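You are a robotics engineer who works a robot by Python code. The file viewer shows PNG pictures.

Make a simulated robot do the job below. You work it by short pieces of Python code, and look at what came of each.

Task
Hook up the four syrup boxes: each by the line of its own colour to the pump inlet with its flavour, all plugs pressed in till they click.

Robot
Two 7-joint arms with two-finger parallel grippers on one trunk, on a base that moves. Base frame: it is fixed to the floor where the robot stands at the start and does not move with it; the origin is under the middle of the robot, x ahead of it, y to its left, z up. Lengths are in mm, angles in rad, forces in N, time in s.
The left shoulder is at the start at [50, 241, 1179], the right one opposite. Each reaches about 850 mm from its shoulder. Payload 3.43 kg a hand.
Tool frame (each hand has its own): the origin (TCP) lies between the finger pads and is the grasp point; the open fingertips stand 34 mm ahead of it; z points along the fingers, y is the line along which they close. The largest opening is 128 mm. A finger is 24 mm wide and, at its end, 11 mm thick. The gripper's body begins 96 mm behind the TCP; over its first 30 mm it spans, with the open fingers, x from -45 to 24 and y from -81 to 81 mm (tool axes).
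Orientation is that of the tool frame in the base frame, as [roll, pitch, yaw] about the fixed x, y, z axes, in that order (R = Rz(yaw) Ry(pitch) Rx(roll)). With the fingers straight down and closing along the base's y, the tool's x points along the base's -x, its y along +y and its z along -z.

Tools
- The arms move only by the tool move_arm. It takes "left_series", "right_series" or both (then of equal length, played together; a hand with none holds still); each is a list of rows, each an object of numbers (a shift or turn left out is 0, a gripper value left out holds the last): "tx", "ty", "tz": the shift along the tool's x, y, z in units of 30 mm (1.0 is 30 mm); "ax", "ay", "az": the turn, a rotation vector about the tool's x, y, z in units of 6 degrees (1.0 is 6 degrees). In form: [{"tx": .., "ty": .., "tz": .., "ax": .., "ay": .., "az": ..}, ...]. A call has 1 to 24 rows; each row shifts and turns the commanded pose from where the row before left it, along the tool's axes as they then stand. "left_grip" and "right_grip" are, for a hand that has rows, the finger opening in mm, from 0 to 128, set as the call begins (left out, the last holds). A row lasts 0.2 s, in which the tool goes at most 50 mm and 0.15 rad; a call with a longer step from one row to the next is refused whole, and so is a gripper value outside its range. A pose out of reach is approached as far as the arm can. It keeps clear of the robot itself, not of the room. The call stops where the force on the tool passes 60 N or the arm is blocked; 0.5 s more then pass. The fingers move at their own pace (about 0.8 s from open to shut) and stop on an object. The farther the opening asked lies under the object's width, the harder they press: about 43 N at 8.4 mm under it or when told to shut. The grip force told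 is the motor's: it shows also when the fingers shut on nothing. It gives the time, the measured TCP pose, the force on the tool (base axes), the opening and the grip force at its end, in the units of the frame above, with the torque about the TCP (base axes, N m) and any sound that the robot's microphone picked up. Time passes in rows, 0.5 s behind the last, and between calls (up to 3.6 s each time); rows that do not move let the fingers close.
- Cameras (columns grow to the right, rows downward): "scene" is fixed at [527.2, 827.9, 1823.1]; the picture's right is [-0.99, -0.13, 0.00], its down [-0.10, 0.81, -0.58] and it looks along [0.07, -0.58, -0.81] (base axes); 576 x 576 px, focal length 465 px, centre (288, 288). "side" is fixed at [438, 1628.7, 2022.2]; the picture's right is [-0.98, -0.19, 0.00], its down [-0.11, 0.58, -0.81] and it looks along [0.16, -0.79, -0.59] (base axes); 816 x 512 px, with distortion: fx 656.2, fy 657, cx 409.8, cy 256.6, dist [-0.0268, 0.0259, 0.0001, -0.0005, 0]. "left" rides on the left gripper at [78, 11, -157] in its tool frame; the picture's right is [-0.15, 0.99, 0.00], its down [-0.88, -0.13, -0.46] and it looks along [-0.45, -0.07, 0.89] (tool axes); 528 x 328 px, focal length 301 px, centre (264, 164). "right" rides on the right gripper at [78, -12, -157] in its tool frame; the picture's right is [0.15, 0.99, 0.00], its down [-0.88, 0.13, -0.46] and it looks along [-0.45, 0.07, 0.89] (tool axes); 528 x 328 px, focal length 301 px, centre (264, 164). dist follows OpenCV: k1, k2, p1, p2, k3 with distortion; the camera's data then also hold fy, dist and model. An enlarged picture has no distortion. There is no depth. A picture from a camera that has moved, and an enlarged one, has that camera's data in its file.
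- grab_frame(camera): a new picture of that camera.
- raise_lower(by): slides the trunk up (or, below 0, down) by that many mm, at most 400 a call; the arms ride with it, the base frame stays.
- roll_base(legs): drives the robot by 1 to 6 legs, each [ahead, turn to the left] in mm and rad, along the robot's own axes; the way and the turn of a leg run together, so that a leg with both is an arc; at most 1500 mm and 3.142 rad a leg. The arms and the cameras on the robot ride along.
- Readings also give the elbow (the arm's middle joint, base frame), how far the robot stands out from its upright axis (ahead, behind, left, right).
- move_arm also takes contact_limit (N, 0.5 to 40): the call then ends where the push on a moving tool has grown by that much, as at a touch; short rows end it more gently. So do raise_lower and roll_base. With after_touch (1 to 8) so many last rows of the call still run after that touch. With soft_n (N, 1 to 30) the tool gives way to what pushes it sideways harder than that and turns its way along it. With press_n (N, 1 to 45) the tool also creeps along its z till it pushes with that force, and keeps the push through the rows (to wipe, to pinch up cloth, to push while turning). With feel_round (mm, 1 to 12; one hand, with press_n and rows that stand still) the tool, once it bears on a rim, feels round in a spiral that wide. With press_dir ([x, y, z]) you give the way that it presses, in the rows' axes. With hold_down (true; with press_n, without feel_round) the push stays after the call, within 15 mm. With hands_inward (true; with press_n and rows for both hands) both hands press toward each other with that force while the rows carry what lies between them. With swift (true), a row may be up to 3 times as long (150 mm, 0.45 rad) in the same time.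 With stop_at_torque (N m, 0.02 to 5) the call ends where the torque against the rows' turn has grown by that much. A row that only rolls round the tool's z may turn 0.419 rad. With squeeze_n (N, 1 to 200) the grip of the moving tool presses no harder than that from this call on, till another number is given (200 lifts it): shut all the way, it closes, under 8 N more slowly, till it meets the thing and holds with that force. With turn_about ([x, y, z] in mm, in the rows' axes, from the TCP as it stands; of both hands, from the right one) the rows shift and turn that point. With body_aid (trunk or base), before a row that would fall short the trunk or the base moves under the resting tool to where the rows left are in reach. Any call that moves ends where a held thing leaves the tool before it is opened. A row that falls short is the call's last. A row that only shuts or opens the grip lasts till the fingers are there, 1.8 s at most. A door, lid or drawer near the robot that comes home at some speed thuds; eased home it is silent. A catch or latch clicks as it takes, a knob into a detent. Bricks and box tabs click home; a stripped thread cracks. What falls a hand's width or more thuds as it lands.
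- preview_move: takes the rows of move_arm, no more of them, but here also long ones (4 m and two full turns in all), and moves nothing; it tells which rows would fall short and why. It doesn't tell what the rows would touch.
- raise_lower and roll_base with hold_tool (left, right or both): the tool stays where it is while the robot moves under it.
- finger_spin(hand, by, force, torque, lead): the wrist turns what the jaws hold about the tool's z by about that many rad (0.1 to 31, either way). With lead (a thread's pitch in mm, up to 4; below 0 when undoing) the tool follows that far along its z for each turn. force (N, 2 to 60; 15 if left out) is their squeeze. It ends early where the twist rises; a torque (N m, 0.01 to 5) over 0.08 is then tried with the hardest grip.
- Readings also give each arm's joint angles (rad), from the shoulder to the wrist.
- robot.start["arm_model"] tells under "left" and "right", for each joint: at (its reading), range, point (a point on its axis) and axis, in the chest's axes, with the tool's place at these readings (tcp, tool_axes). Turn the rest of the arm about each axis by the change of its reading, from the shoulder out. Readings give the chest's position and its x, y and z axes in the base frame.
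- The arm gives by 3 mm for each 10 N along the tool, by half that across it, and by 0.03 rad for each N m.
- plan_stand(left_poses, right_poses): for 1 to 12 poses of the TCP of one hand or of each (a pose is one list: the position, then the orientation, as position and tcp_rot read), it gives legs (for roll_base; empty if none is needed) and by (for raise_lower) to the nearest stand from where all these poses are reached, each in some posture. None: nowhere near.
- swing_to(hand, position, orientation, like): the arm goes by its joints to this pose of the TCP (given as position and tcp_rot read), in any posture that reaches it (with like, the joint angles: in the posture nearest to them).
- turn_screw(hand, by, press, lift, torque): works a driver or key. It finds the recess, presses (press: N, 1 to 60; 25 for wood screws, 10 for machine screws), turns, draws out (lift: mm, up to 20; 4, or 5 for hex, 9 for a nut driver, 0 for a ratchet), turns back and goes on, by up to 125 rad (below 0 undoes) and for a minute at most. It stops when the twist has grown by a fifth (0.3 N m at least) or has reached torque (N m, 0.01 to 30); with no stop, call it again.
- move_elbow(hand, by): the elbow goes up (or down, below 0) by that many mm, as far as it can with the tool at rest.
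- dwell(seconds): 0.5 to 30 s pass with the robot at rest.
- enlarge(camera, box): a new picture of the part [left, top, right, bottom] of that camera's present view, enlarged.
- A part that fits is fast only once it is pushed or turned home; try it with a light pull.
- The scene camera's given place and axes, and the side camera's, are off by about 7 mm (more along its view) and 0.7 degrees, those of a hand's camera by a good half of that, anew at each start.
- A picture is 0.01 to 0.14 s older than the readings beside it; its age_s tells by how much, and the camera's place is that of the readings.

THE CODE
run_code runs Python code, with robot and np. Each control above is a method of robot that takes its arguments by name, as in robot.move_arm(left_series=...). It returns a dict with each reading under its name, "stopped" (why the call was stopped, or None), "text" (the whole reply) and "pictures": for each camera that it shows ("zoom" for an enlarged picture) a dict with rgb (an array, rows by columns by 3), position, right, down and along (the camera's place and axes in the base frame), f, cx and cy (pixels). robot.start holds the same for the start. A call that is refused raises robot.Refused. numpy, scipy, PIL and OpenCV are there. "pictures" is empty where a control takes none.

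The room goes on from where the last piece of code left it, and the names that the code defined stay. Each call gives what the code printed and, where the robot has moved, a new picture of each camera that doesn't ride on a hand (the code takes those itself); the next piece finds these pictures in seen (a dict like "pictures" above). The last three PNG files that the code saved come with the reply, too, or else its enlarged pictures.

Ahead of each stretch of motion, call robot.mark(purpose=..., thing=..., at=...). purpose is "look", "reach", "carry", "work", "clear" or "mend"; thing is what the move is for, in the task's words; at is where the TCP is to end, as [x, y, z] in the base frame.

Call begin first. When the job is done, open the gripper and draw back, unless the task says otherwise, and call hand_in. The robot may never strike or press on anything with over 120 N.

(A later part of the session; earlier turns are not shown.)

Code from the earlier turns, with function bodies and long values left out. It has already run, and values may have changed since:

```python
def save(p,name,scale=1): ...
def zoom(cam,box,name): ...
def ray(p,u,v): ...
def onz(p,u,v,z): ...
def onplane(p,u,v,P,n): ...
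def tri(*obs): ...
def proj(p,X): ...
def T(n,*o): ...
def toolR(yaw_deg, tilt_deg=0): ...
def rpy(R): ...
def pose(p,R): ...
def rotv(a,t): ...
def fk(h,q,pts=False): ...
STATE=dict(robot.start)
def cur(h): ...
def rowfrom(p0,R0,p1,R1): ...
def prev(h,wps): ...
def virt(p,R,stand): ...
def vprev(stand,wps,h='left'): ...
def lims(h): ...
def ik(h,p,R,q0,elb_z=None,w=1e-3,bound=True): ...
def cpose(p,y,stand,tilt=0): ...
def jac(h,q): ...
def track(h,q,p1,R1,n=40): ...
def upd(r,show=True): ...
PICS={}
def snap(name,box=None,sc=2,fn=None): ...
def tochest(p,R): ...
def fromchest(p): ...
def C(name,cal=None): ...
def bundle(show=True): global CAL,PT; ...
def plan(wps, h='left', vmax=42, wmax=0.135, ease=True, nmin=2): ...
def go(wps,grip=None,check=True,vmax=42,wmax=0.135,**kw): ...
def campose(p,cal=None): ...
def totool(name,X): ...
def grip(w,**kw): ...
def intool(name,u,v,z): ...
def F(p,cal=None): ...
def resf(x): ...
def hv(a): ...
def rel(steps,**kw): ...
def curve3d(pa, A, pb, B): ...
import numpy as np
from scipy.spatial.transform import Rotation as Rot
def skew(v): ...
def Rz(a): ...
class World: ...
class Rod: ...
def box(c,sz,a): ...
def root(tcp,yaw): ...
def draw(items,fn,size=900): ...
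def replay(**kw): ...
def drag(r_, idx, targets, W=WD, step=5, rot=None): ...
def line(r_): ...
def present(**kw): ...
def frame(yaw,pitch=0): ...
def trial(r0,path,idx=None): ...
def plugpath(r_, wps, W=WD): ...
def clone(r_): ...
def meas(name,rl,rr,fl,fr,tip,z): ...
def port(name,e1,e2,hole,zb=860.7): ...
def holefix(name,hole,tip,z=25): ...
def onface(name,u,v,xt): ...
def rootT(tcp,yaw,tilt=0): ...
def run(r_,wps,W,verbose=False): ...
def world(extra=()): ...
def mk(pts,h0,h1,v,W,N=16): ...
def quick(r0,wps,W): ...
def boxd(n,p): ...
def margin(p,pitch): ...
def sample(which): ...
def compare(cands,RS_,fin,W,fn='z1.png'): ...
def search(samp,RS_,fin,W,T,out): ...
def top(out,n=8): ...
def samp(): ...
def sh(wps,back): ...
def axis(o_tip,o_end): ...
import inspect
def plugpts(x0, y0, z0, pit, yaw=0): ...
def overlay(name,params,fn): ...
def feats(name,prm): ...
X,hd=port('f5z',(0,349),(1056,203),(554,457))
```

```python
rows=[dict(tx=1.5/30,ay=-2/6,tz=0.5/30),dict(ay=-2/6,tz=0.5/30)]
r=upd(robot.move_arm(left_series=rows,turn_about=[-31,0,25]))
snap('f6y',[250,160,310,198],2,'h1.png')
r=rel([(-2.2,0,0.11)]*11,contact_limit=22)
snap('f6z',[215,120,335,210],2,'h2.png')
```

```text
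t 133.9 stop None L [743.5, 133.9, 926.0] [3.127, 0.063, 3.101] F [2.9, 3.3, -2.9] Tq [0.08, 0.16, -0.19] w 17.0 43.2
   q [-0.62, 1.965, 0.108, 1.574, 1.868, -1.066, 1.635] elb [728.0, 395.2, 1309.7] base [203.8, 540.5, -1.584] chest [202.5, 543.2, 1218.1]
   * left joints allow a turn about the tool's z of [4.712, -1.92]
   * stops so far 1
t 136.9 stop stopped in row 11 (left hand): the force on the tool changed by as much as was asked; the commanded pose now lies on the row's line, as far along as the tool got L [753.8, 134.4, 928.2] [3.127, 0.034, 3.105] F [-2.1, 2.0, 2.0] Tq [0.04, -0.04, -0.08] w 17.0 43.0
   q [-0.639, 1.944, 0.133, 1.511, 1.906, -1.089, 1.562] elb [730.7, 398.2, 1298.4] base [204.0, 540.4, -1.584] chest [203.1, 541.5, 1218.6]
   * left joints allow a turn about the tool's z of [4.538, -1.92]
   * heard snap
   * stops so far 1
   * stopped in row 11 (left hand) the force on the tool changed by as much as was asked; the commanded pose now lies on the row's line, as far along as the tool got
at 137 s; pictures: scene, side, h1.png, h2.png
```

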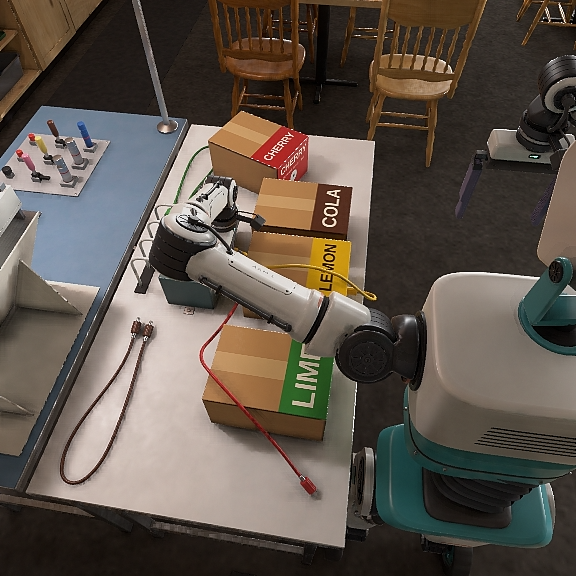

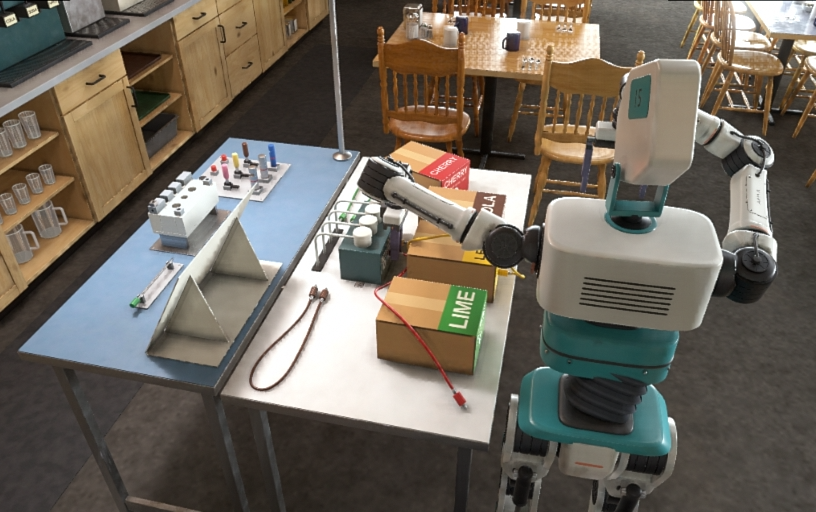

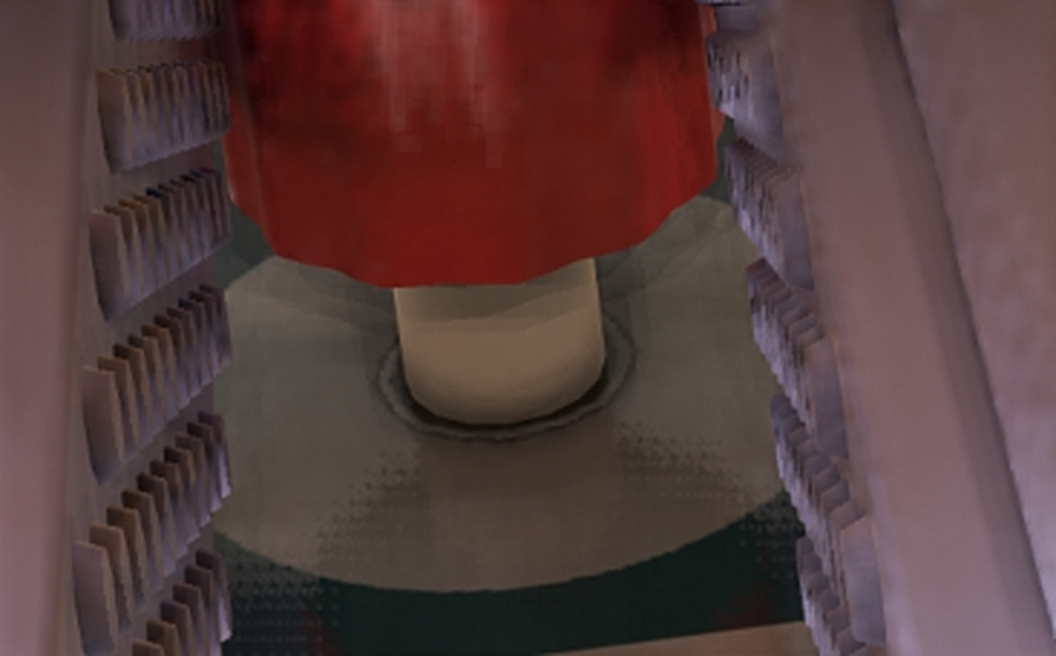

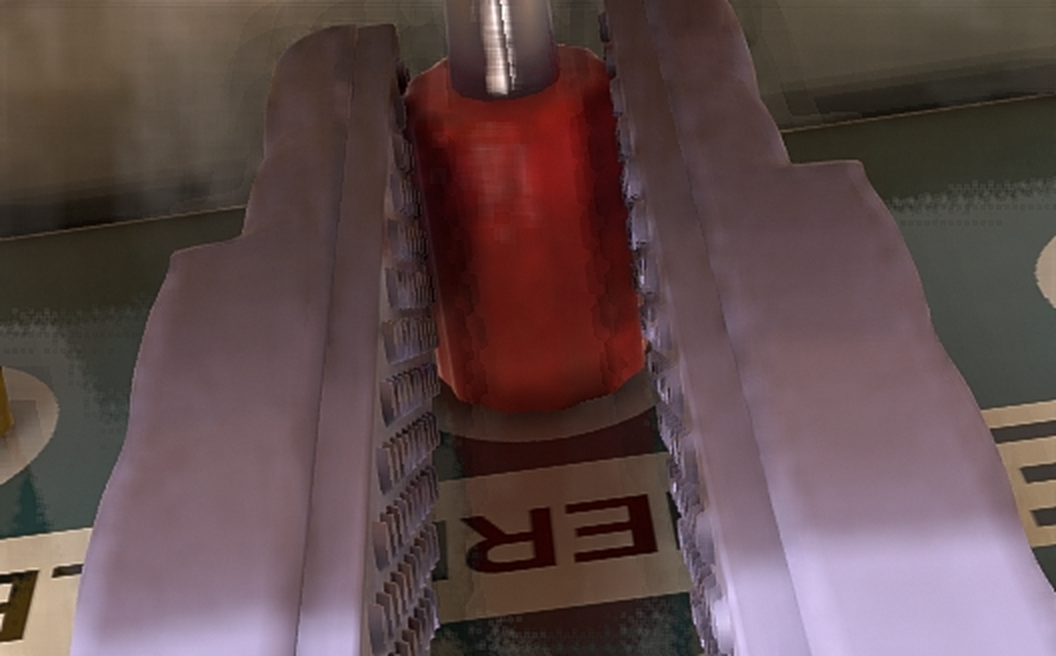

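```python
robot.mark(purpose='work',thing='light pull on the red plug in the cherry inlet',at=[752,134.4,928])
r=rel([(3,0,0),(3,0,0),(0,0,0),(0,0,0)])
snap('f7z',[215,120,335,210],2,'h2.png')
pS=zoom('scene',[240,400,360,520],'s1.png');pD=zoom('side',[410,340,510,420],'s2.png')
```

```text
t 138.1 stop None L [753.5, 134.5, 927.9] [3.128, 0.048, 3.101] F [8.3, 1.9, 2.3] Tq [0.0, -0.19, -0.14] w 17.0 43.5
   q [-0.632, 1.948, 0.124, 1.529, 1.887, -1.084, 1.583] elb [730.9, 397.2, 1301.7] base [203.9, 540.5, -1.584] chest [203.6, 543.1, 1218.4]
   * left_mean force [7.68, 1.05, 2.1]
   * right_mean force [0.13, -0.16, 0.23]
   * left joints allow a turn about the tool's z of [4.538, -1.92]
   * stops so far 1
at 138 s; pictures: scene, side, h2.png, s1.png, s2.png
```

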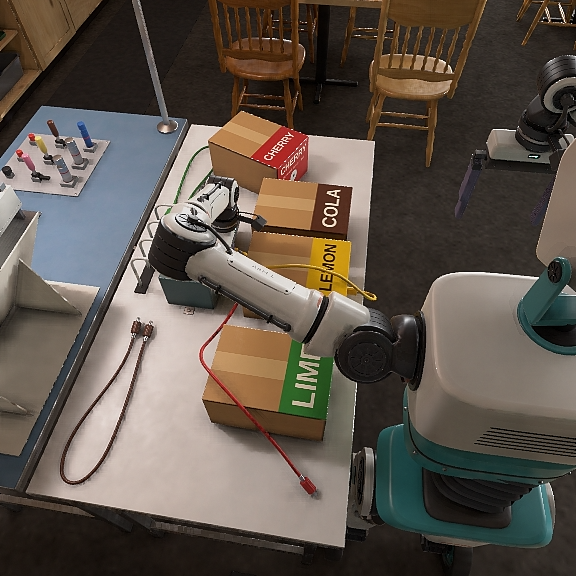

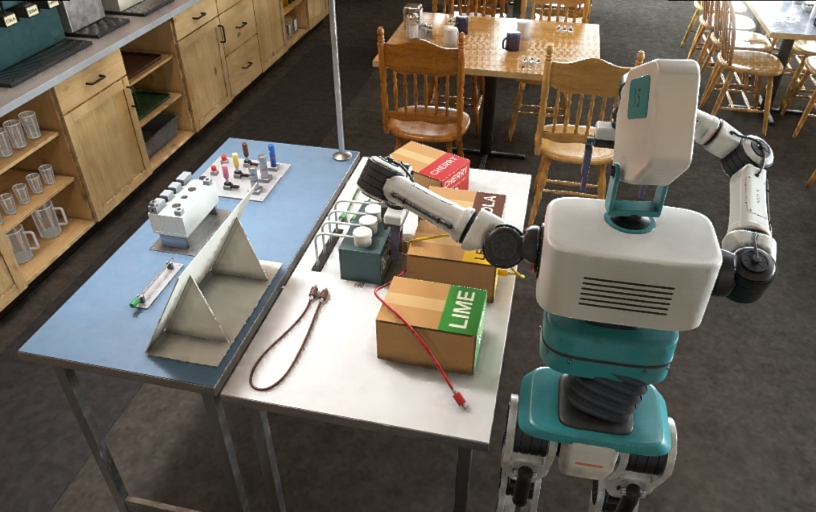

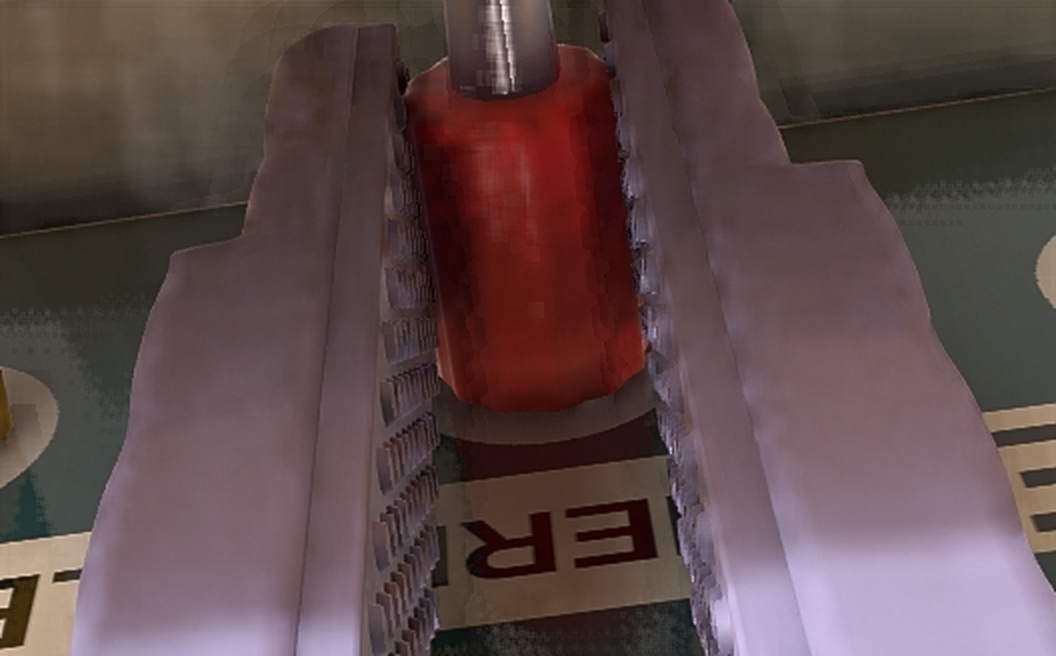

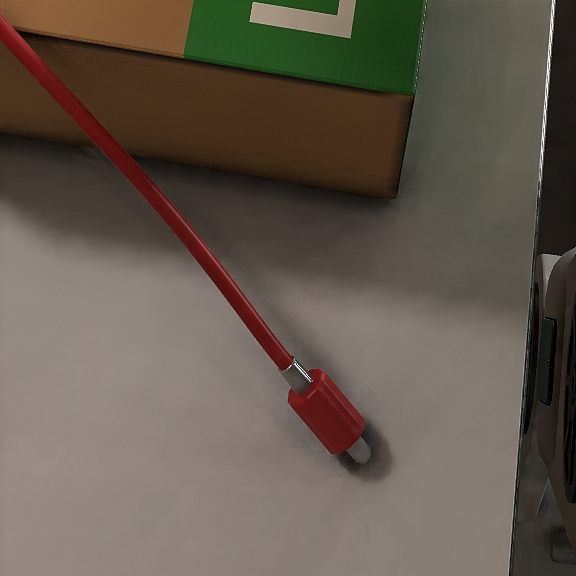

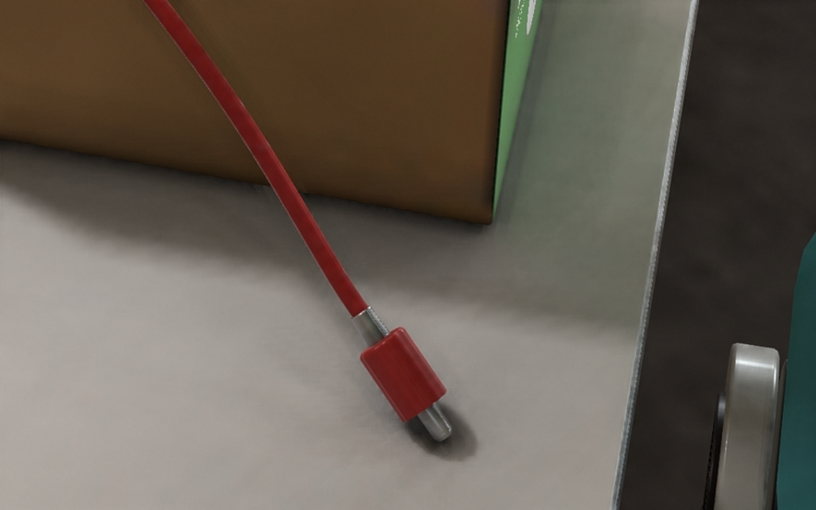

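```python
a,d,yaw,pit=axis([(F(pS),364,459),(F(pD),444,436)],[(F(pS),288,365),(F(pD),361,311)])
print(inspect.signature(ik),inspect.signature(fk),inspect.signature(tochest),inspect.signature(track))
print(robot.start['arm_model']['left'])
print(STATE['stands out'],STATE['trunk travel left (down, up)'],STATE['chest axes'])
import dis
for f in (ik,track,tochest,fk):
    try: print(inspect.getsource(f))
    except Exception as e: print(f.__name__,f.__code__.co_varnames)
```

```text
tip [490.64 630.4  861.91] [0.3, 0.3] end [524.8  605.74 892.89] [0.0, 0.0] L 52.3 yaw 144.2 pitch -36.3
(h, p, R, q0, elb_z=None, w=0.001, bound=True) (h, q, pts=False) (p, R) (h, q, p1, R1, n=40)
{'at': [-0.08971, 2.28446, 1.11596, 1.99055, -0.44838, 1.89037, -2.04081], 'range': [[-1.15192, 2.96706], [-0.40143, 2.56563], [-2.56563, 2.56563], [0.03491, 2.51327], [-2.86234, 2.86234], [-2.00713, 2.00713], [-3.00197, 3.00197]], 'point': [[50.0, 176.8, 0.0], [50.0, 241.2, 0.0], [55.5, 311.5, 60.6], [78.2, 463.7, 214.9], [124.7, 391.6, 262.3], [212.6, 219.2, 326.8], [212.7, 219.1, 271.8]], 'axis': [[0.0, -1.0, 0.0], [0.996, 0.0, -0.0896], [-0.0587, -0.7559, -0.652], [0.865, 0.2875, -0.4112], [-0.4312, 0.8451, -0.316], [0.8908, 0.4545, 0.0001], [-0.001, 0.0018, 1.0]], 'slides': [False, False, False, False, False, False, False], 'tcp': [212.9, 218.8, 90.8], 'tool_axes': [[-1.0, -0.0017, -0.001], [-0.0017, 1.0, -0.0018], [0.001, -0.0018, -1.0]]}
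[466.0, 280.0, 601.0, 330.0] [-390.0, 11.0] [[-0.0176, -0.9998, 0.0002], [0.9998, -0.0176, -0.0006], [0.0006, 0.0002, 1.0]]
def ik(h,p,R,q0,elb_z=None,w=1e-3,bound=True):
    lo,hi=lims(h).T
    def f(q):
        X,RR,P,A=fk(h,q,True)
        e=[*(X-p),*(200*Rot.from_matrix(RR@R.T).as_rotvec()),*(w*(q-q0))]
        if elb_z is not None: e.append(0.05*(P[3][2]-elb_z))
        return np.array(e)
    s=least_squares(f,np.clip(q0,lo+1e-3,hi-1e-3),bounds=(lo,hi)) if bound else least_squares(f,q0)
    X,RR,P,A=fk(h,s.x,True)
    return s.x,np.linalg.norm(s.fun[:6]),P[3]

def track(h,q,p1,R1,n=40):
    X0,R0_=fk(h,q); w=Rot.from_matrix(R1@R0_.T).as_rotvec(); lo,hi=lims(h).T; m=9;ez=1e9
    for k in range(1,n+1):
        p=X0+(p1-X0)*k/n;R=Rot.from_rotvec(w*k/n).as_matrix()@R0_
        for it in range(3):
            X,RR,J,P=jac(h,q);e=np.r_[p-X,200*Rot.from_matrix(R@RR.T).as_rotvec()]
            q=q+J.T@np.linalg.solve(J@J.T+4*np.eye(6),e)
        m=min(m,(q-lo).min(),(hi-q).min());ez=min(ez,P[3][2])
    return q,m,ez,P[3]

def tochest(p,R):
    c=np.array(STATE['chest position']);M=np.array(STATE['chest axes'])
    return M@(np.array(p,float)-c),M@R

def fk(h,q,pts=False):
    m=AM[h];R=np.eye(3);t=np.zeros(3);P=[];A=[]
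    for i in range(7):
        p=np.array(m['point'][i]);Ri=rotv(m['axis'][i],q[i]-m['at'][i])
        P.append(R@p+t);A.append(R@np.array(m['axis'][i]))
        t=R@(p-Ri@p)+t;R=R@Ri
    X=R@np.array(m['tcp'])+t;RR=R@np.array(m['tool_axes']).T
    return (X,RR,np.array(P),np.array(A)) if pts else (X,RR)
at 138 s; pictures: none, as the robot has not moved
```

```python
def tochest2(p,R,xb,yb,hd=-1.584,cz=1221):
    M=Rot.from_euler('z',hd).as_matrix().T
    return M@(np.array(p,float)-np.array([xb,yb,cz])),M@R
def fromchest2(P,xb,yb,hd=-1.584,cz=1221):
    return np.array(P)@Rot.from_euler('z',hd).as_matrix().T+np.array([xb,yb,cz])
def graspfor(tip,d,yaw,tilt,back=30.5,zt=25):
    R=toolR(yaw,tilt);g=np.array(tip)-np.array(d)*back
    return g-R[:,2]*zt,R
lo,hi=lims('left').T
rng=np.random.default_rng(0)
def sols(p,R,xb,yb,n=40,hd=-1.584,cz=1221):
    pc,Rc=tochest2(p,R,xb,yb,hd,cz);out=[]
    for k in range(n):
        q,e,el=ik('left',pc,Rc,rng.uniform(lo,hi))
        if e<0.5:
            out.append((min((q-lo).min(),(hi-q).min()),q,fromchest2(el,xb,yb,hd,cz)))
    out.sort(key=lambda t:-t[0]);return out
for yb in (350,280):
  for tilt in (-36,-15,0):
    p,R=graspfor(a,d,yaw,tilt)
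    print('yb',yb,'tilt',tilt,p)
    for m,q,el in sols(p,R,202,yb,30)[:5]: print('   %.2f'%m,q,el)
```

```text
yb 350 tilt -36 [498.65 624.62 900.21]
   0.04 [ 1.52  2.52  2.06  1.7  -1.62 -1.73 -0.11] [ 610.91  557.8  1225.1 ]
   0.00 [ 1.44  2.56  2.17  1.7  -1.69 -1.66 -0.1 ] [ 601.78  562.51 1243.92]
   0.00 [ 1.84  2.45  1.62  1.7  -1.38 -2.01 -0.09] [ 627.21  536.97 1152.44]
   0.00 [ 1.84  2.45  1.62  1.7  -1.38 -2.01 -0.09] [ 627.21  536.97 1152.44]
   0.00 [ 1.84  2.45  1.62  1.7  -1.38 -2.01 -0.09] [ 627.21  536.97 1152.44]
yb 350 tilt -15 [505.32 619.8  904.13]
   0.39 [ 1.58  2.17  1.86  1.97 -1.47 -1.56 -0.06] [ 689.39  485.22 1214.42]
   0.12 [-1.03  0.96 -1.93  1.97 -1.26 -1.87  0.  ] [ 687.3   463.86 1127.94]
   0.11 [ 2.15  2.2   1.15  1.97 -1.24 -1.89  0.01] [ 685.43  461.96 1119.97]
   0.08 [-1.07  0.96 -1.89  1.97 -1.28 -1.85 -0.  ] [ 688.53  465.32 1134.01]
   0.06 [-0.91  0.92 -2.08  1.97 -1.2  -1.94  0.03] [ 681.44  458.66 1106.08]
yb 350 tilt 0 [510.56 616.02 904.98]
   0.40 [ 2.04  1.93  1.32  2.11 -1.34 -1.49  0.07] [ 727.18  409.41 1168.35]
   0.36 [-0.78  1.15 -2.21  2.11 -1.26 -1.63  0.11] [ 720.25  400.98 1128.81]
   0.35 [-0.77  1.15 -2.22  2.11 -1.26 -1.63  0.11] [ 720.03  400.81 1127.97]
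   0.32 [-0.75  1.14 -2.25  2.11 -1.25 -1.65  0.12] [ 718.93  400.02 1123.89]
   0.30 [ 2.5   2.05  0.76  2.11 -1.22 -1.71  0.14] [ 713.26  396.79 1106.15]
yb 280 tilt -36 [498.65 624.62 900.21]
yb 280 tilt -15 [505.32 619.8  904.13]
   0.24 [ 1.54  2.33  1.89  1.67 -1.53 -1.53  0.09] [ 657.36  451.16 1221.27]
   0.24 [ 1.89  2.31  1.41  1.67 -1.32 -1.77  0.13] [ 661.11  437.11 1154.07]
   0.21 [ 1.46  2.35  2.01  1.67 -1.59 -1.47  0.09] [ 652.82  454.78 1238.06]
   0.19 [ 1.96  2.32  1.31  1.67 -1.27 -1.82  0.14] [ 659.04  434.22 1139.84]
   0.16 [ 2.    2.33  1.26  1.67 -1.24 -1.85  0.15] [ 657.48  432.66 1132.08]
yb 280 tilt 0 [510.56 616.02 904.98]
   0.46 [ 1.53  2.11  1.88  1.83 -1.52 -1.3   0.16] [ 701.41  398.44 1222.19]
   0.32 [ 2.24  2.17  0.97  1.83 -1.23 -1.68  0.23] [ 691.97  377.85 1114.01]
   0.27 [-0.88  0.97 -2.21  1.83 -1.22 -1.7   0.24] [ 690.18  377.12 1108.94]
   0.23 [-0.93  0.98 -2.14  1.83 -1.25 -1.67  0.23] [ 693.28  378.44 1117.96]
   0.19 [ 1.17  2.24  2.37  1.83 -1.71 -1.05  0.17] [ 680.27  415.48 1287.07]
at 138 s; pictures: none, as the robot has not moved
```

```python
def chain(q,wps,xb,yb,hd=-1.584,cz=1221,show=True):
    mm=9
    for w in wps:
        R=w[1] if isinstance(w[1],np.ndarray) else toolR(w[1],w[2] if len(w)>2 else 0)
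        pc,Rc=tochest2(w[0],R,xb,yb,hd,cz)
        q,m,ez,el=track('left',q,pc,Rc,30);mm=min(mm,m)
        X,RR=fk('left',q)
        if show: print('  ',np.round(w[0]),w[1] if not isinstance(w[1],np.ndarray) else '','q',q,'m %.2f'%m,'err %.1f'%np.linalg.norm(X-pc),'elb',fromchest2(el,xb,yb,hd,cz).round())
    return q,mm
path=[((530,590,1080),150,-5),((620,430,1250),175,0),((670,200,1350),215,10),((650,-20,1310),265,15),((590,-170,1130),315,20),((585,-212,960),335,20),((595,-217,928),335,20)]
for yb in (330,300):
  p,R=graspfor(a,d,yaw,-16)
  for q0 in ([1.58,2.17,1.86,1.97,-1.47,-1.56,-.06],[-1.03,.96,-1.93,1.97,-1.26,-1.87,0]):
    q,e,el=ik('left',*tochest2(p,R,202,yb),np.array(q0),w=1.)
    print(yb,q,e);chain(q,path,202,yb)
```

```text
330 [ 1.58  2.23  1.86  1.88 -1.48 -1.58 -0.02] 0.0010009510204371914
   [ 530  590 1080] 150 q [ 1.24  1.94  1.62  2.08 -1.78 -1.82  0.18] m 0.19 err 0.0 elb [ 726.  396. 1262.]
   [ 620  430 1250] 175 q [ 0.83  1.63  1.27  2.04 -2.28 -2.43  0.63] m -0.42 err 0.0 elb [ 751.  296. 1251.]
   [ 670  200 1350] 215 q [ 0.31  1.74  1.06  1.62 -3.81 -2.68 -0.12] m -0.95 err 0.0 elb [ 745.  285. 1291.]
   [ 650  -20 1310] 265 q [-0.06  1.91  0.84  1.62 -4.3  -2.02  0.28] m -1.44 err 0.0 elb [ 729.  253. 1338.]
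   [ 590 -170 1130] 315 q [-0.59  2.24  0.66  1.75 -4.53 -1.38  1.4 ] m -1.67 err 0.0 elb [ 677.  149. 1379.]
   [ 585 -212  960] 335 q [-1.04  2.44  0.61  1.56 -4.63 -1.1   1.87] m -1.77 err 0.0 elb [ 631.   55. 1330.]
   [ 595 -217  928] 335 q [-1.12  2.45  0.6   1.51 -4.66 -1.03  1.87] m -1.79 err 0.0 elb [ 629.   46. 1312.]
330 [-1.06  0.9  -1.92  1.88 -1.25 -1.89  0.04] 0.0009860571815946688
   [ 530  590 1080] 150 q [-1.31  1.13 -2.21  2.08 -1.66 -2.06  0.14] m -0.16 err 0.0 elb [ 718.  417. 1195.]
   [ 620  430 1250] 175 q [-1.65  1.47 -2.58  2.04 -2.3  -2.48  0.56] m -0.50 err 0.0 elb [ 750.  314. 1241.]
   [ 670  200 1350] 215 q [-2.47  1.33 -2.54  1.62 -3.86 -2.61 -0.29] m -1.31 err 0.0 elb [ 741.  313. 1298.]
   [ 650  -20 1310] 265 q [-2.96  1.1  -2.68  1.62 -4.18 -1.87  0.2 ] m -1.80 err 0.0 elb [ 715.  283. 1370.]
   [ 590 -170 1130] 315 q [-3.59  0.74 -2.74  1.75 -4.36 -1.19  1.35] m -2.44 err 0.0 elb [ 645.  157. 1423.]
   [ 585 -212  960] 335 q [-4.09  0.55 -2.77  1.56 -4.44 -0.92  1.83] m -2.93 err 0.0 elb [ 595.   47. 1363.]
   [ 595 -217  928] 335 q [-4.17  0.55 -2.78  1.51 -4.46 -0.87  1.83] m -3.02 err 0.0 elb [ 595.   35. 1343.]
300 [ 1.58  2.29  1.84  1.75 -1.5  -1.58  0.05] 0.002497408619810587
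   [ 530  590 1080] 150 q [ 1.26  2.01  1.63  1.96 -1.76 -1.81  0.22] m 0.20 err 0.0 elb [ 717.  386. 1266.]
   [ 620  430 1250] 175 q [ 0.86  1.68  1.31  1.98 -2.19 -2.39  0.69] m -0.38 err 0.0 elb [ 749.  280. 1260.]
   [ 670  200 1350] 215 q [ 0.33  1.73  1.13  1.64 -3.64 -2.73  0.07] m -0.78 err 0.0 elb [ 746.  256. 1287.]
   [ 650  -20 1310] 265 q [-0.03  1.84  0.92  1.7  -4.31 -2.12  0.33] m -1.44 err 0.0 elb [ 737.  228. 1317.]
   [ 590 -170 1130] 315 q [-0.54  2.13  0.7   1.88 -4.59 -1.45  1.45] m -1.72 err 0.0 elb [ 696.  139. 1364.]
   [ 585 -212  960] 335 q [-1.01  2.35  0.63  1.7  -4.73 -1.14  1.95] m -1.86 err 0.0 elb [ 653.   44. 1327.]
   [ 595 -217  928] 335 q [-1.09  2.35  0.62  1.65 -4.76 -1.08  1.95] m -1.90 err 0.0 elb [ 651.   35. 1311.]
300 [-1.1   0.84 -1.92  1.75 -1.23 -1.89  0.11] 0.00239902242308395
   [ 530  590 1080] 150 q [-1.33  1.06 -2.18  1.96 -1.6  -2.07  0.19] m -0.18 err 0.0 elb [ 707.  407. 1193.]
   [ 620  430 1250] 175 q [-1.66  1.4  -2.53  1.98 -2.19 -2.48  0.59] m -0.50 err 0.0 elb [ 747.  307. 1243.]
   [ 670  200 1350] 215 q [-2.44  1.36 -2.45  1.64 -3.73 -2.69 -0.11] m -1.29 err 0.0 elb [ 743.  281. 1290.]
   [ 650  -20 1310] 265 q [-2.88  1.2  -2.63  1.69 -4.22 -1.99  0.26] m -1.73 err 0.0 elb [ 728.  258. 1343.]
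   [ 590 -170 1130] 315 q [-3.53  0.86 -2.71  1.87 -4.45 -1.27  1.42] m -2.37 err 0.0 elb [ 670.  149. 1408.]
   [ 585 -212  960] 335 q [-4.05  0.65 -2.73  1.7  -4.58 -0.98  1.94] m -2.89 err 0.0 elb [ 622.   36. 1362.]
   [ 595 -217  928] 335 q [-4.13  0.65 -2.74  1.65 -4.61 -0.91  1.94] m -2.98 err 0.0 elb [ 621.   24. 1344.]
at 138 s; pictures: none, as the robot has not moved
```

```python
path=[((540,590,1030),155,-5),((600,500,1100),200,0),((700,350,1140),250,0),((730,150,1150),265,0),((670,-50,1120),280,0),((590,-190,1050),320,0),((590,-214,960),335,0),((600,-219,930),335,0)]
for yb in (350,320):
    p,R=graspfor(a,d,yaw,-18)
    q,e,el=ik('left',*tochest2(p,R,202,yb),np.array([1.58,2.17,1.86,1.97,-1.47,-1.56,-.06]),w=1.)
    print(yb,q,e);chain(q,path,202,yb)
yb=345
q0=np.array(STATE['left_joint angles'])
q1,_=chain(q0,[((745,134,1090),-2,0)],202,540)
X,RR=tochest2((745,134,1090),toolR(-2),202,yb);q2,m,ez,el=track('left',q1,X,RR);print(q2,m)
q3,e,el=ik('left',*tochest2((500,625,1040),toolR(144,-15),202,yb),np.array([1.3,2.1,1.7,2,-1.7,-1.7,0.1]),w=1.);print(q3,e)
for t in np.linspace(0,1,11):
    X,RR,P,A=fk('left',q2+(q3-q2)*t,True)
    print('%.1f'%t,fromchest2(X,202,yb).round(),'z',(Rot.from_euler('z',-1.584).as_matrix()@RR[:,2]),'elb',fromchest2(P[3],202,yb).round())
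```

```text
350 [ 1.58  2.22  1.87  1.94 -1.48 -1.6  -0.07] 0.0005696784028989137
   [ 540  590 1030] 155 q [ 1.32  1.84  1.69  2.19 -1.67 -1.72  0.27] m 0.29 err 0.0 elb [ 738.  391. 1244.]
   [ 600  500 1100] 200 q [ 1.13  1.43  1.51  2.32 -1.88 -1.97  1.26] m 0.03 err 0.0 elb [ 752.  272. 1213.]
   [ 700  350 1140] 250 q [ 0.87  1.01  1.26  2.23 -1.9  -2.5   2.6 ] m -0.50 err 0.0 elb [ 714.  176. 1131.]
   [ 730  150 1150] 265 q [ 0.37  1.06  0.87  2.   -1.8  -3.39  3.17] m -1.39 err 0.0 elb [ 719.  231. 1097.]
   [ 670  -50 1120] 280 q [ 0.9   0.97 -0.07  1.68 -2.01 -3.82  3.54] m -1.81 err 0.0 elb [ 696.  143. 1127.]
   [ 590 -190 1050] 320 q [ 1.08  0.59 -0.31  1.28 -2.42 -4.05  4.14] m -2.05 err 0.0 elb [ 607.   56. 1114.]
   [ 590 -214  960] 335 q [ 0.95  0.53 -0.3   1.16 -2.52 -4.26  4.32] m -2.26 err 0.0 elb [ 592.   63. 1080.]
   [ 600 -219  930] 335 q [ 0.93  0.53 -0.31  1.09 -2.53 -4.35  4.29] m -2.34 err 0.0 elb [ 592.   67. 1074.]
320 [ 1.58  2.28  1.86  1.82 -1.49 -1.6  -0.01] 0.0018014473828811945
   [ 540  590 1030] 155 q [ 1.33  1.91  1.69  2.08 -1.66 -1.71  0.3 ] m 0.30 err 0.0 elb [ 730.  383. 1247.]
   [ 600  500 1100] 200 q [ 1.16  1.52  1.53  2.23 -1.85 -1.94  1.27] m 0.07 err 0.0 elb [ 753.  267. 1224.]
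   [ 700  350 1140] 250 q [ 0.94  1.08  1.3   2.2  -1.87 -2.41  2.58] m -0.41 err 0.0 elb [ 723.  155. 1148.]
   [ 730  150 1150] 265 q [ 0.79  0.83  0.84  2.05 -1.44 -2.95  3.67] m -0.97 err 0.0 elb [ 680.  113. 1092.]
   [ 670  -50 1120] 280 q [ 1.17  0.13  0.68  1.79 -1.19 -2.52  4.94] m -1.94 err 0.0 elb [ 492.  -21. 1116.]
   [ 590 -190 1050] 320 q [ 1.24 -0.21  0.85  1.44 -1.1  -2.13  6.2 ] m -3.19 err 0.0 elb [ 388.  -27. 1135.]
   [ 590 -214  960] 335 q [ 1.15 -0.24  0.97  1.34 -1.03 -1.91  6.55] m -3.55 err 0.0 elb [ 383.  -16. 1106.]
   [ 600 -219  930] 335 q [ 1.12 -0.21  1.    1.28 -0.99 -1.84  6.57] m -3.57 err 0.0 elb [ 392.  -13. 1097.]
   [ 745  134 1090] -2 q [-0.23  2.02  0.1   1.49  2.02 -1.47  1.51] m 0.54 err 0.0 elb [ 721.  433. 1348.]
[ 0.78  2.34 -0.91  2.03  2.05 -1.38  1.37] 0.22964273856958517
[ 1.3   2.18  1.75  1.96 -1.74 -1.82 -0.03] 0.0013542446304744384
0.0 [ 745.  134. 1090.] z [-0. -0. -1.] elb [ 679.  423. 1374.]
0.1 [ 815.   85. 1195.] z [ 0.46 -0.19 -0.87] elb [ 679.  428. 1369.]
0.2 [ 850.   67. 1354.] z [ 0.79 -0.36 -0.49] elb [ 679.  433. 1363.]
0.3 [ 835.  114. 1529.] z [ 0.93 -0.36  0.02] elb [ 679.  440. 1357.]
0.4 [ 775.  237. 1670.] z [ 0.88 -0.12  0.46] elb [ 679.  447. 1349.]
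0.5 [ 689.  414. 1727.] z [0.7  0.29 0.65] elb [ 679.  455. 1340.]
0.6 [ 603.  598. 1676.] z [0.49 0.71 0.5 ] elb [ 679.  462. 1328.]
0.7 [ 538.  734. 1531.] z [0.33 0.94 0.07] elb [ 680.  468. 1315.]
0.8 [ 505.  782. 1339.] z [ 0.25  0.85 -0.47] elb [ 682.  473. 1301.]
0.9 [ 496.  737. 1159.] z [ 0.23  0.44 -0.87] elb [ 685.  476. 1286.]
1.0 [ 500.  625. 1040.] z [ 0.21 -0.15 -0.97] elb [ 688.  476. 1270.]
at 138 s; pictures: none, as the robot has not moved
```

```python
pS=zoom('scene',[300,376,500,576],'s1.png');pD=zoom('side',[440,340,700,510],'s2.png')
```

```text
at 138 s; pictures: s1.png, s2.png
```

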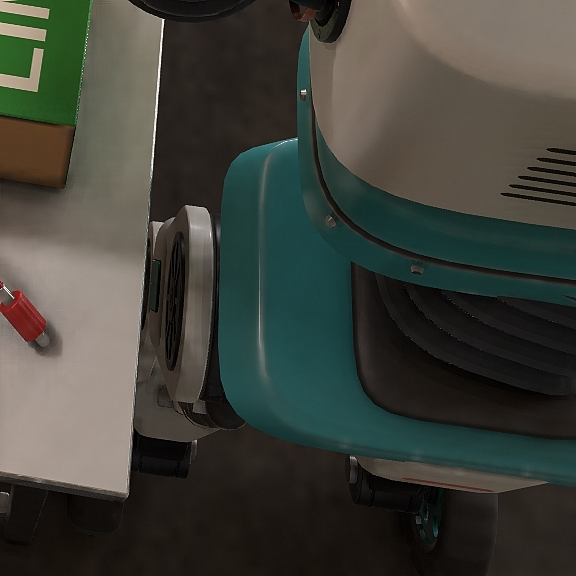

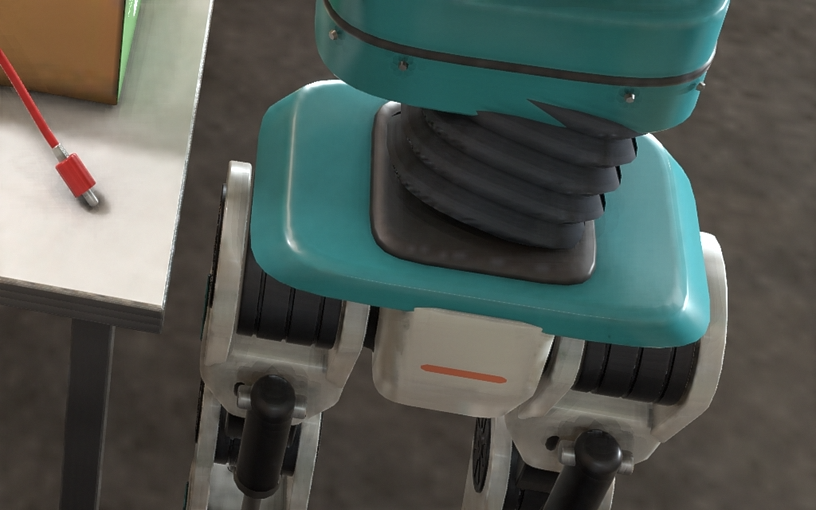

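```python
print('hip rear-left',tri((F(pS),262,418),(F(pD),290,262)))
print('hip front-left',tri((F(pS),272,148),(F(pD),312,90)))
print('hip side rear',tri((F(pS),226,400),(F(pD),254,252)))
print('disc top',tri((F(pS),197,208),(F(pD),240,163)))
print('table corner',tri((F(pS),128,494),(F(pD),163,306)))
q0=np.array(STATE['left_joint angles'])
q1,_=chain(q0,[((748,134,1040),-2,0),((640,200,1125),-130,0)],204,540)
yb=905;xb=153
for tilt in (0,-10):
  p,R=graspfor(a,d,yaw,tilt,zt=27);print(p)
  q2,_=chain(q1,[((640+xb-204,200+yb-540,1125),-130,0),((535,600,1050),-190,0),(p+[0,0,50],yaw,tilt),(p,yaw,tilt),((510,616,895),yaw,0),((540,590,1030),155,0),((620,470,1160),215,0),((650,400,1200),255,0)],xb,yb,hd=-1.55)
q3,_=chain(q2,[((650+11,400-565,1200),255,0),((600,-200,1080),310,0),((590,-214,960),335,0),((600,-219,930),335,0)],164,340,hd=-1.55)
```

```text
hip rear-left (array([344.73, 657.76, 861.25]), [2.4, 2.4])
hip front-left (array([334.17, 475.02, 856.29]), [2.9, 2.9])
hip side rear (array([369.26, 649.25, 856.88]), [0.6, 0.6])
disc top (array([381.91, 505.42, 792.82]), [0.6, 0.6])
table corner (array([431.12, 711.55, 857.71]), [0.3, 0.3])
   [ 748  134 1040] -2 q [-0.29  1.96  0.08  1.53  1.97 -1.36  1.54] m 0.54 err 0.0 elb [ 730.  429. 1330.]
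   [ 640  200 1125] -130 q [ 0.15  1.81  0.15  1.96  1.91 -1.76 -0.27] m 0.25 err 0.0 elb [ 745.  475. 1299.]
[510.56 616.02 906.98]
   [ 589  565 1125] -130 q [ 0.    1.9   0.23  1.93  1.96 -1.66 -0.3 ] m 0.26 err 0.0 elb [ 687.  847. 1325.]
   [ 535  600 1050] -190 q [ 0.01  1.67  0.18  2.24  1.77 -1.66 -1.08] m 0.27 err 0.0 elb [ 704.  847. 1255.]
   [511. 616. 957.] 144.18060359966995 q [-0.23  1.67  0.08  2.35  1.53 -1.4  -1.42] m 0.16 err 0.0 elb [ 704.  840. 1246.]
   [511. 616. 907.] 144.18060359966995 q [-0.55  1.78  0.15  2.32  1.42 -1.15 -1.36] m 0.16 err 0.0 elb [ 699.  814. 1268.]
   [510 616 895] 144.18060359966995 q [-0.63  1.81  0.17  2.31  1.39 -1.1  -1.34] m 0.20 err 0.0 elb [ 697.  805. 1271.]
   [ 540  590 1030] 155 q [-0.08  1.7   0.18  2.21  1.73 -1.57 -1.37] m 0.21 err 0.0 elb [ 702.  843. 1264.]
   [ 620  470 1160] 215 q [-0.41  2.22  0.4   1.45  2.17 -1.55 -0.84] m 0.32 err 0.0 elb [ 639.  770. 1391.]
   [ 650  400 1200] 255 q [-0.7   2.47  0.42  0.89  2.37 -1.65 -0.43] m 0.10 err 0.0 elb [ 586.  691. 1399.]
[506.76 618.76 906.57]
   [ 589  565 1125] -130 q [ 0.    1.9   0.23  1.93  1.96 -1.66 -0.3 ] m 0.26 err 0.0 elb [ 687.  847. 1325.]
   [ 535  600 1050] -190 q [ 0.01  1.67  0.18  2.24  1.77 -1.66 -1.08] m 0.27 err 0.0 elb [ 704.  847. 1255.]
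   [507. 619. 957.] 144.18060359966995 q [-0.38  1.8   0.15  2.49  1.34 -1.32 -1.18] m 0.02 err 0.0 elb [ 697.  821. 1281.]
   [507. 619. 907.] 144.18060359966995 q [-0.67  1.88  0.2   2.45  1.17 -1.15 -1.07] m 0.02 err 0.0 elb [ 691.  790. 1285.]
   [510 616 895] 144.18060359966995 q [-0.63  1.81  0.18  2.31  1.39 -1.1  -1.34] m 0.07 err 0.0 elb [ 697.  806. 1270.]
   [ 540  590 1030] 155 q [-0.1   1.69  0.2   2.21  1.73 -1.58 -1.37] m 0.21 err 0.0 elb [ 703.  843. 1260.]
   [ 620  470 1160] 215 q [-0.42  2.22  0.41  1.45  2.16 -1.56 -0.84] m 0.32 err 0.0 elb [ 640.  770. 1390.]
   [ 650  400 1200] 255 q [-0.7   2.47  0.43  0.89  2.36 -1.65 -0.43] m 0.10 err 0.0 elb [ 586.  691. 1399.]
   [ 661 -165 1200] 255 q [-0.7   2.47  0.43  0.89  2.36 -1.65 -0.43] m 0.10 err 0.0 elb [ 597.  126. 1399.]
   [ 600 -200 1080] 310 q [-0.83  2.57  0.29  1.11  2.51 -1.29  0.65] m -0.00 err 0.0 elb [ 574.   91. 1385.]
   [ 590 -214  960] 335 q [-1.07  2.62  0.24  1.09  2.6  -1.03  1.07] m -0.06 err 0.0 elb [ 561.   51. 1335.]
   [ 600 -219  930] 335 q [-1.16  2.62  0.26  1.02  2.61 -1.01  1.03] m -0.06 err 0.0 elb [ 562.   42. 1310.]
at 138 s; pictures: none, as the robot has not moved
```

```python
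def go(wps,grip=None,check=True,vmax=42,wmax=0.135,pre=0,post=0,**kw):
    rows,pts=plan(wps,vmax=vmax,wmax=wmax)
    rows=[{}]*pre+rows+[{}]*post
    assert len(rows)<=24,len(rows)
    if check:
        t=robot.preview_move(left_series=rows)['text']
        if 'fall short' in t and 'row' in t: print('PREVIEW',t);return None
    a=dict(left_series=rows,**kw)
    if grip is not None: a['left_grip']=grip
    return upd(robot.move_arm(**a))
robot.mark(purpose='clear',thing='red plug in the cherry inlet',at=[640,200,1125])
r=go([((750,134.5,975),-2.4,1),((746,136,1040),-6,0),((700,160,1110),-60,0),((640,200,1125),-125,0)],grip=30,pre=1,wmax=0.145)
zoom('scene',[130,190,390,520],'s1.png');snap('g0',None,2,'h1.png')
```

```text
t 143.6 stop None L [636.9, 199.7, 1124.9] [-3.131, 0.01, 0.964] F [0.6, -0.7, -0.7] Tq [0.0, 0.01, -0.01] w 30.5 0.1
   q [0.122, 1.766, 0.216, 1.948, 1.894, -1.798, -0.164] elb [747.6, 471.8, 1283.2] base [203.8, 540.5, -1.584] chest [203.2, 541.6, 1218.7]
   * left joints allow a turn about the tool's z of [2.793, -3.665]
   * stops so far 1
at 144 s; pictures: scene, side, s1.png, h1.png
```

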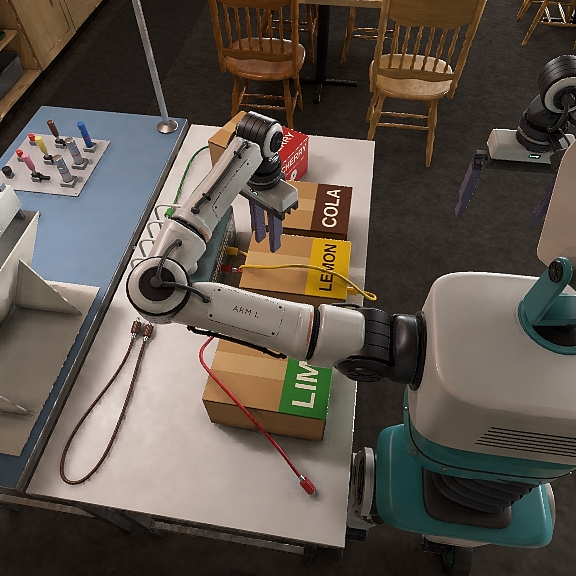

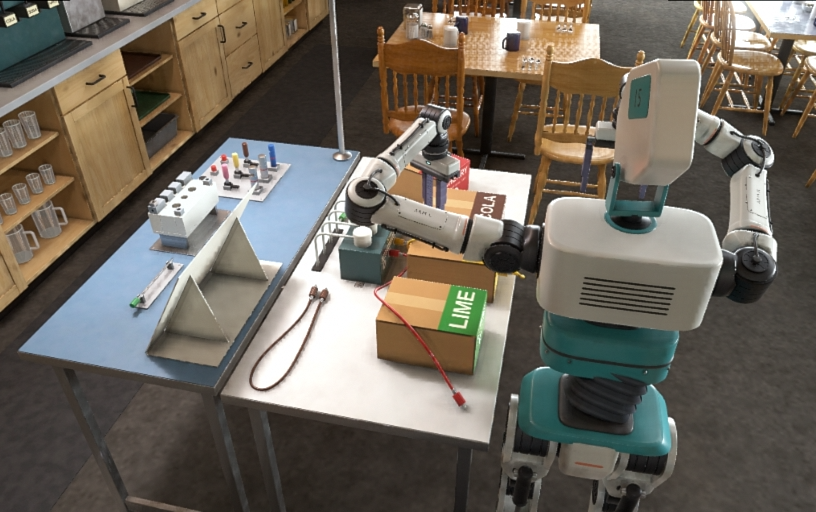

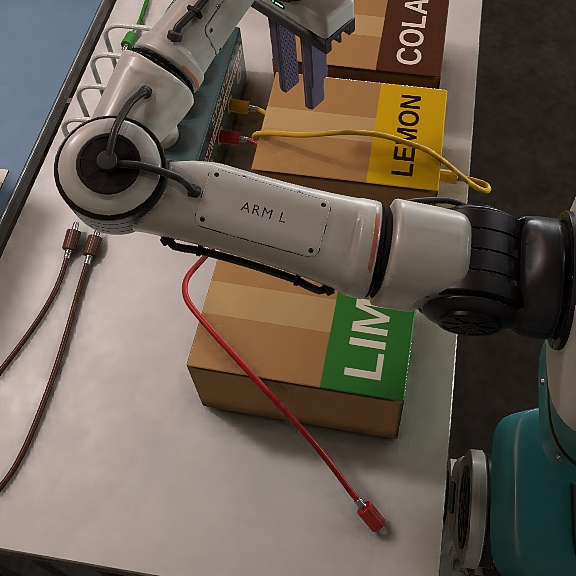

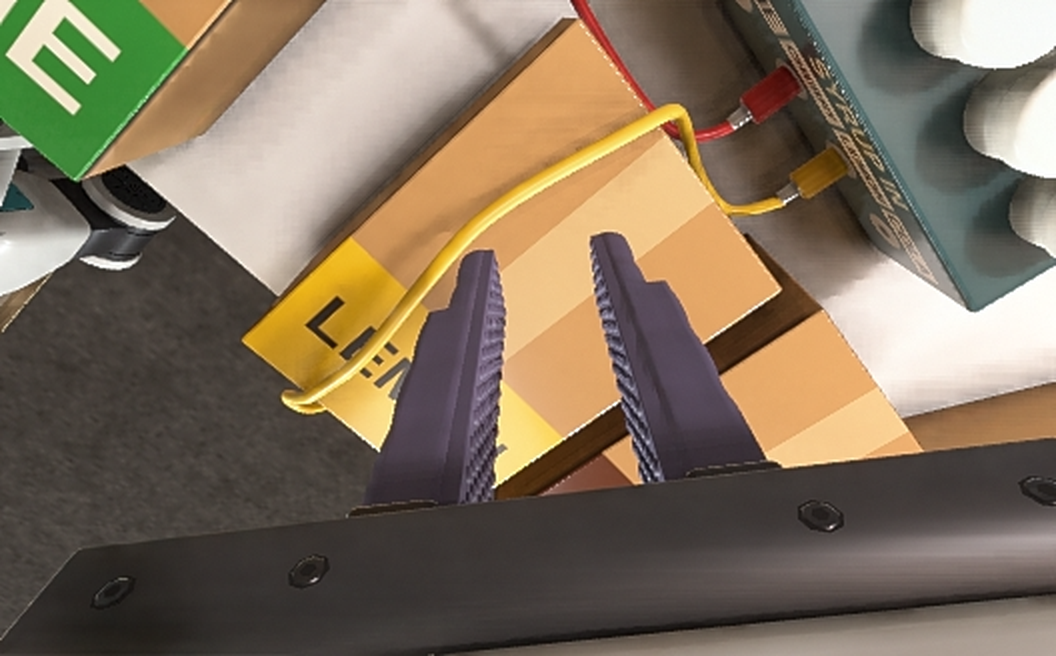

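```python
robot.mark(purpose='reach',thing='second red plug',at=[510,616,907])
r=upd(robot.roll_base(legs=[[115,-0.33],[115,0.36]]))
xb,yb,hd=STATE['robot x, y, heading']
L=(915-yb)/(-np.sin(hd));print('x at 664',xb-np.cos(hd)*(664-yb)/(-np.sin(hd)))
if xb-np.cos(hd)*(664-yb)/(-np.sin(hd))<168 and r['stopped'] is None:
    r=upd(robot.roll_base(legs=[[-L,0]]))
```

```text
t 146.7 stop None L [604.6, -16.2, 1126.0] [-3.129, 0.009, 0.99] F [0.3, -0.9, 0.4] Tq [0.0, -0.01, -0.03] w 30.5 0.1
   q [0.117, 1.772, 0.216, 1.944, 1.899, -1.796, -0.169] elb [706.5, 258.5, 1282.3] base [161.0, 313.4, -1.559] chest [162.8, 314.4, 1218.5]
   * stops so far 1
x at 664 156.86401597861874
t 149.9 stop None L [599.6, 576.4, 1125.3] [-3.129, 0.01, 0.99] F [0.5, 0.1, 0.1] Tq [-0.04, 0.04, -0.01] w 30.5 0.1
   q [0.119, 1.77, 0.216, 1.944, 1.899, -1.796, -0.169] elb [701.3, 849.6, 1285.2] base [158.9, 907.9, -1.562] chest [155.8, 907.8, 1219.0]
   * stops so far 1
at 150 s; pictures: scene, side
```

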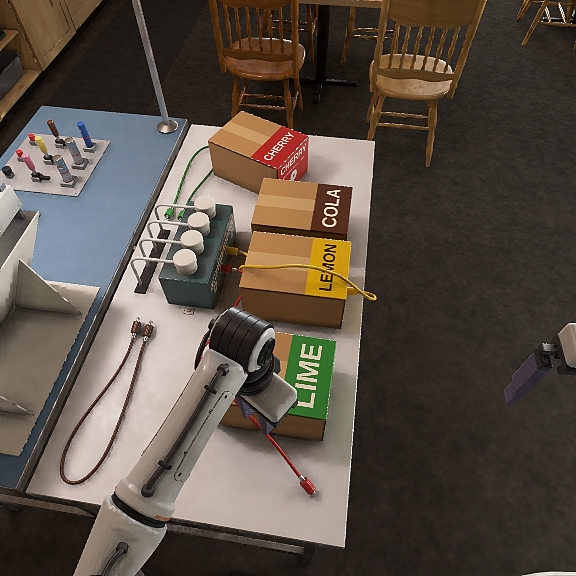

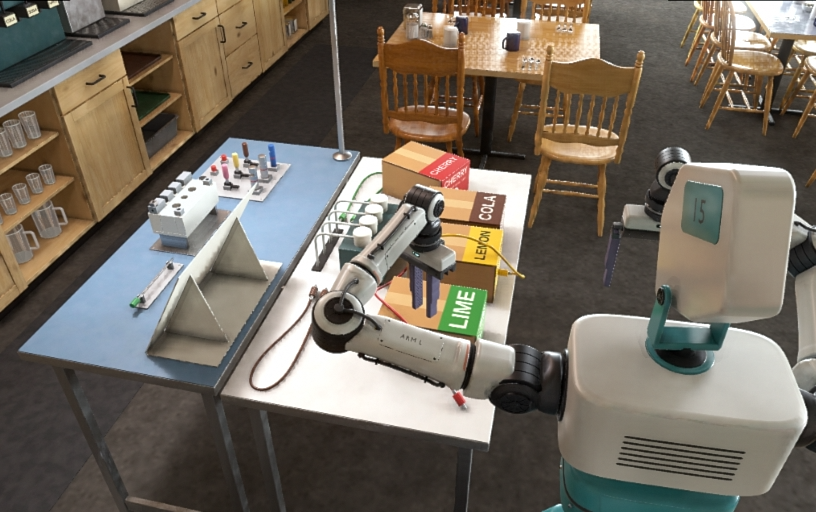

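```python
r=go([((540,603,1060),-175,0),((512,615,985),-211,0),((510.6,616,945),-215.8,0)],grip=30)
snap('g1z',[215,95,335,215],2,'h1.png')
pS=zoom('scene',[250,420,360,530],'s1.png')
```

```text
t 153.2 stop None L [509.1, 616.2, 945.8] [3.141, -0.005, -0.625] F [-0.5, 0.0, -0.8] Tq [-0.05, -0.03, 0.03] w 30.5 0.1
   q [-0.314, 1.618, 0.138, 2.367, 1.471, -1.415, -1.391] elb [707.5, 835.6, 1231.6] base [154.9, 908.7, -1.566] chest [156.6, 907.0, 1219.7]
   * left joints allow a turn about the tool's z of [1.571, -4.363]
   * stops so far 1
at 153 s; pictures: scene, side, h1.png, s1.png
```

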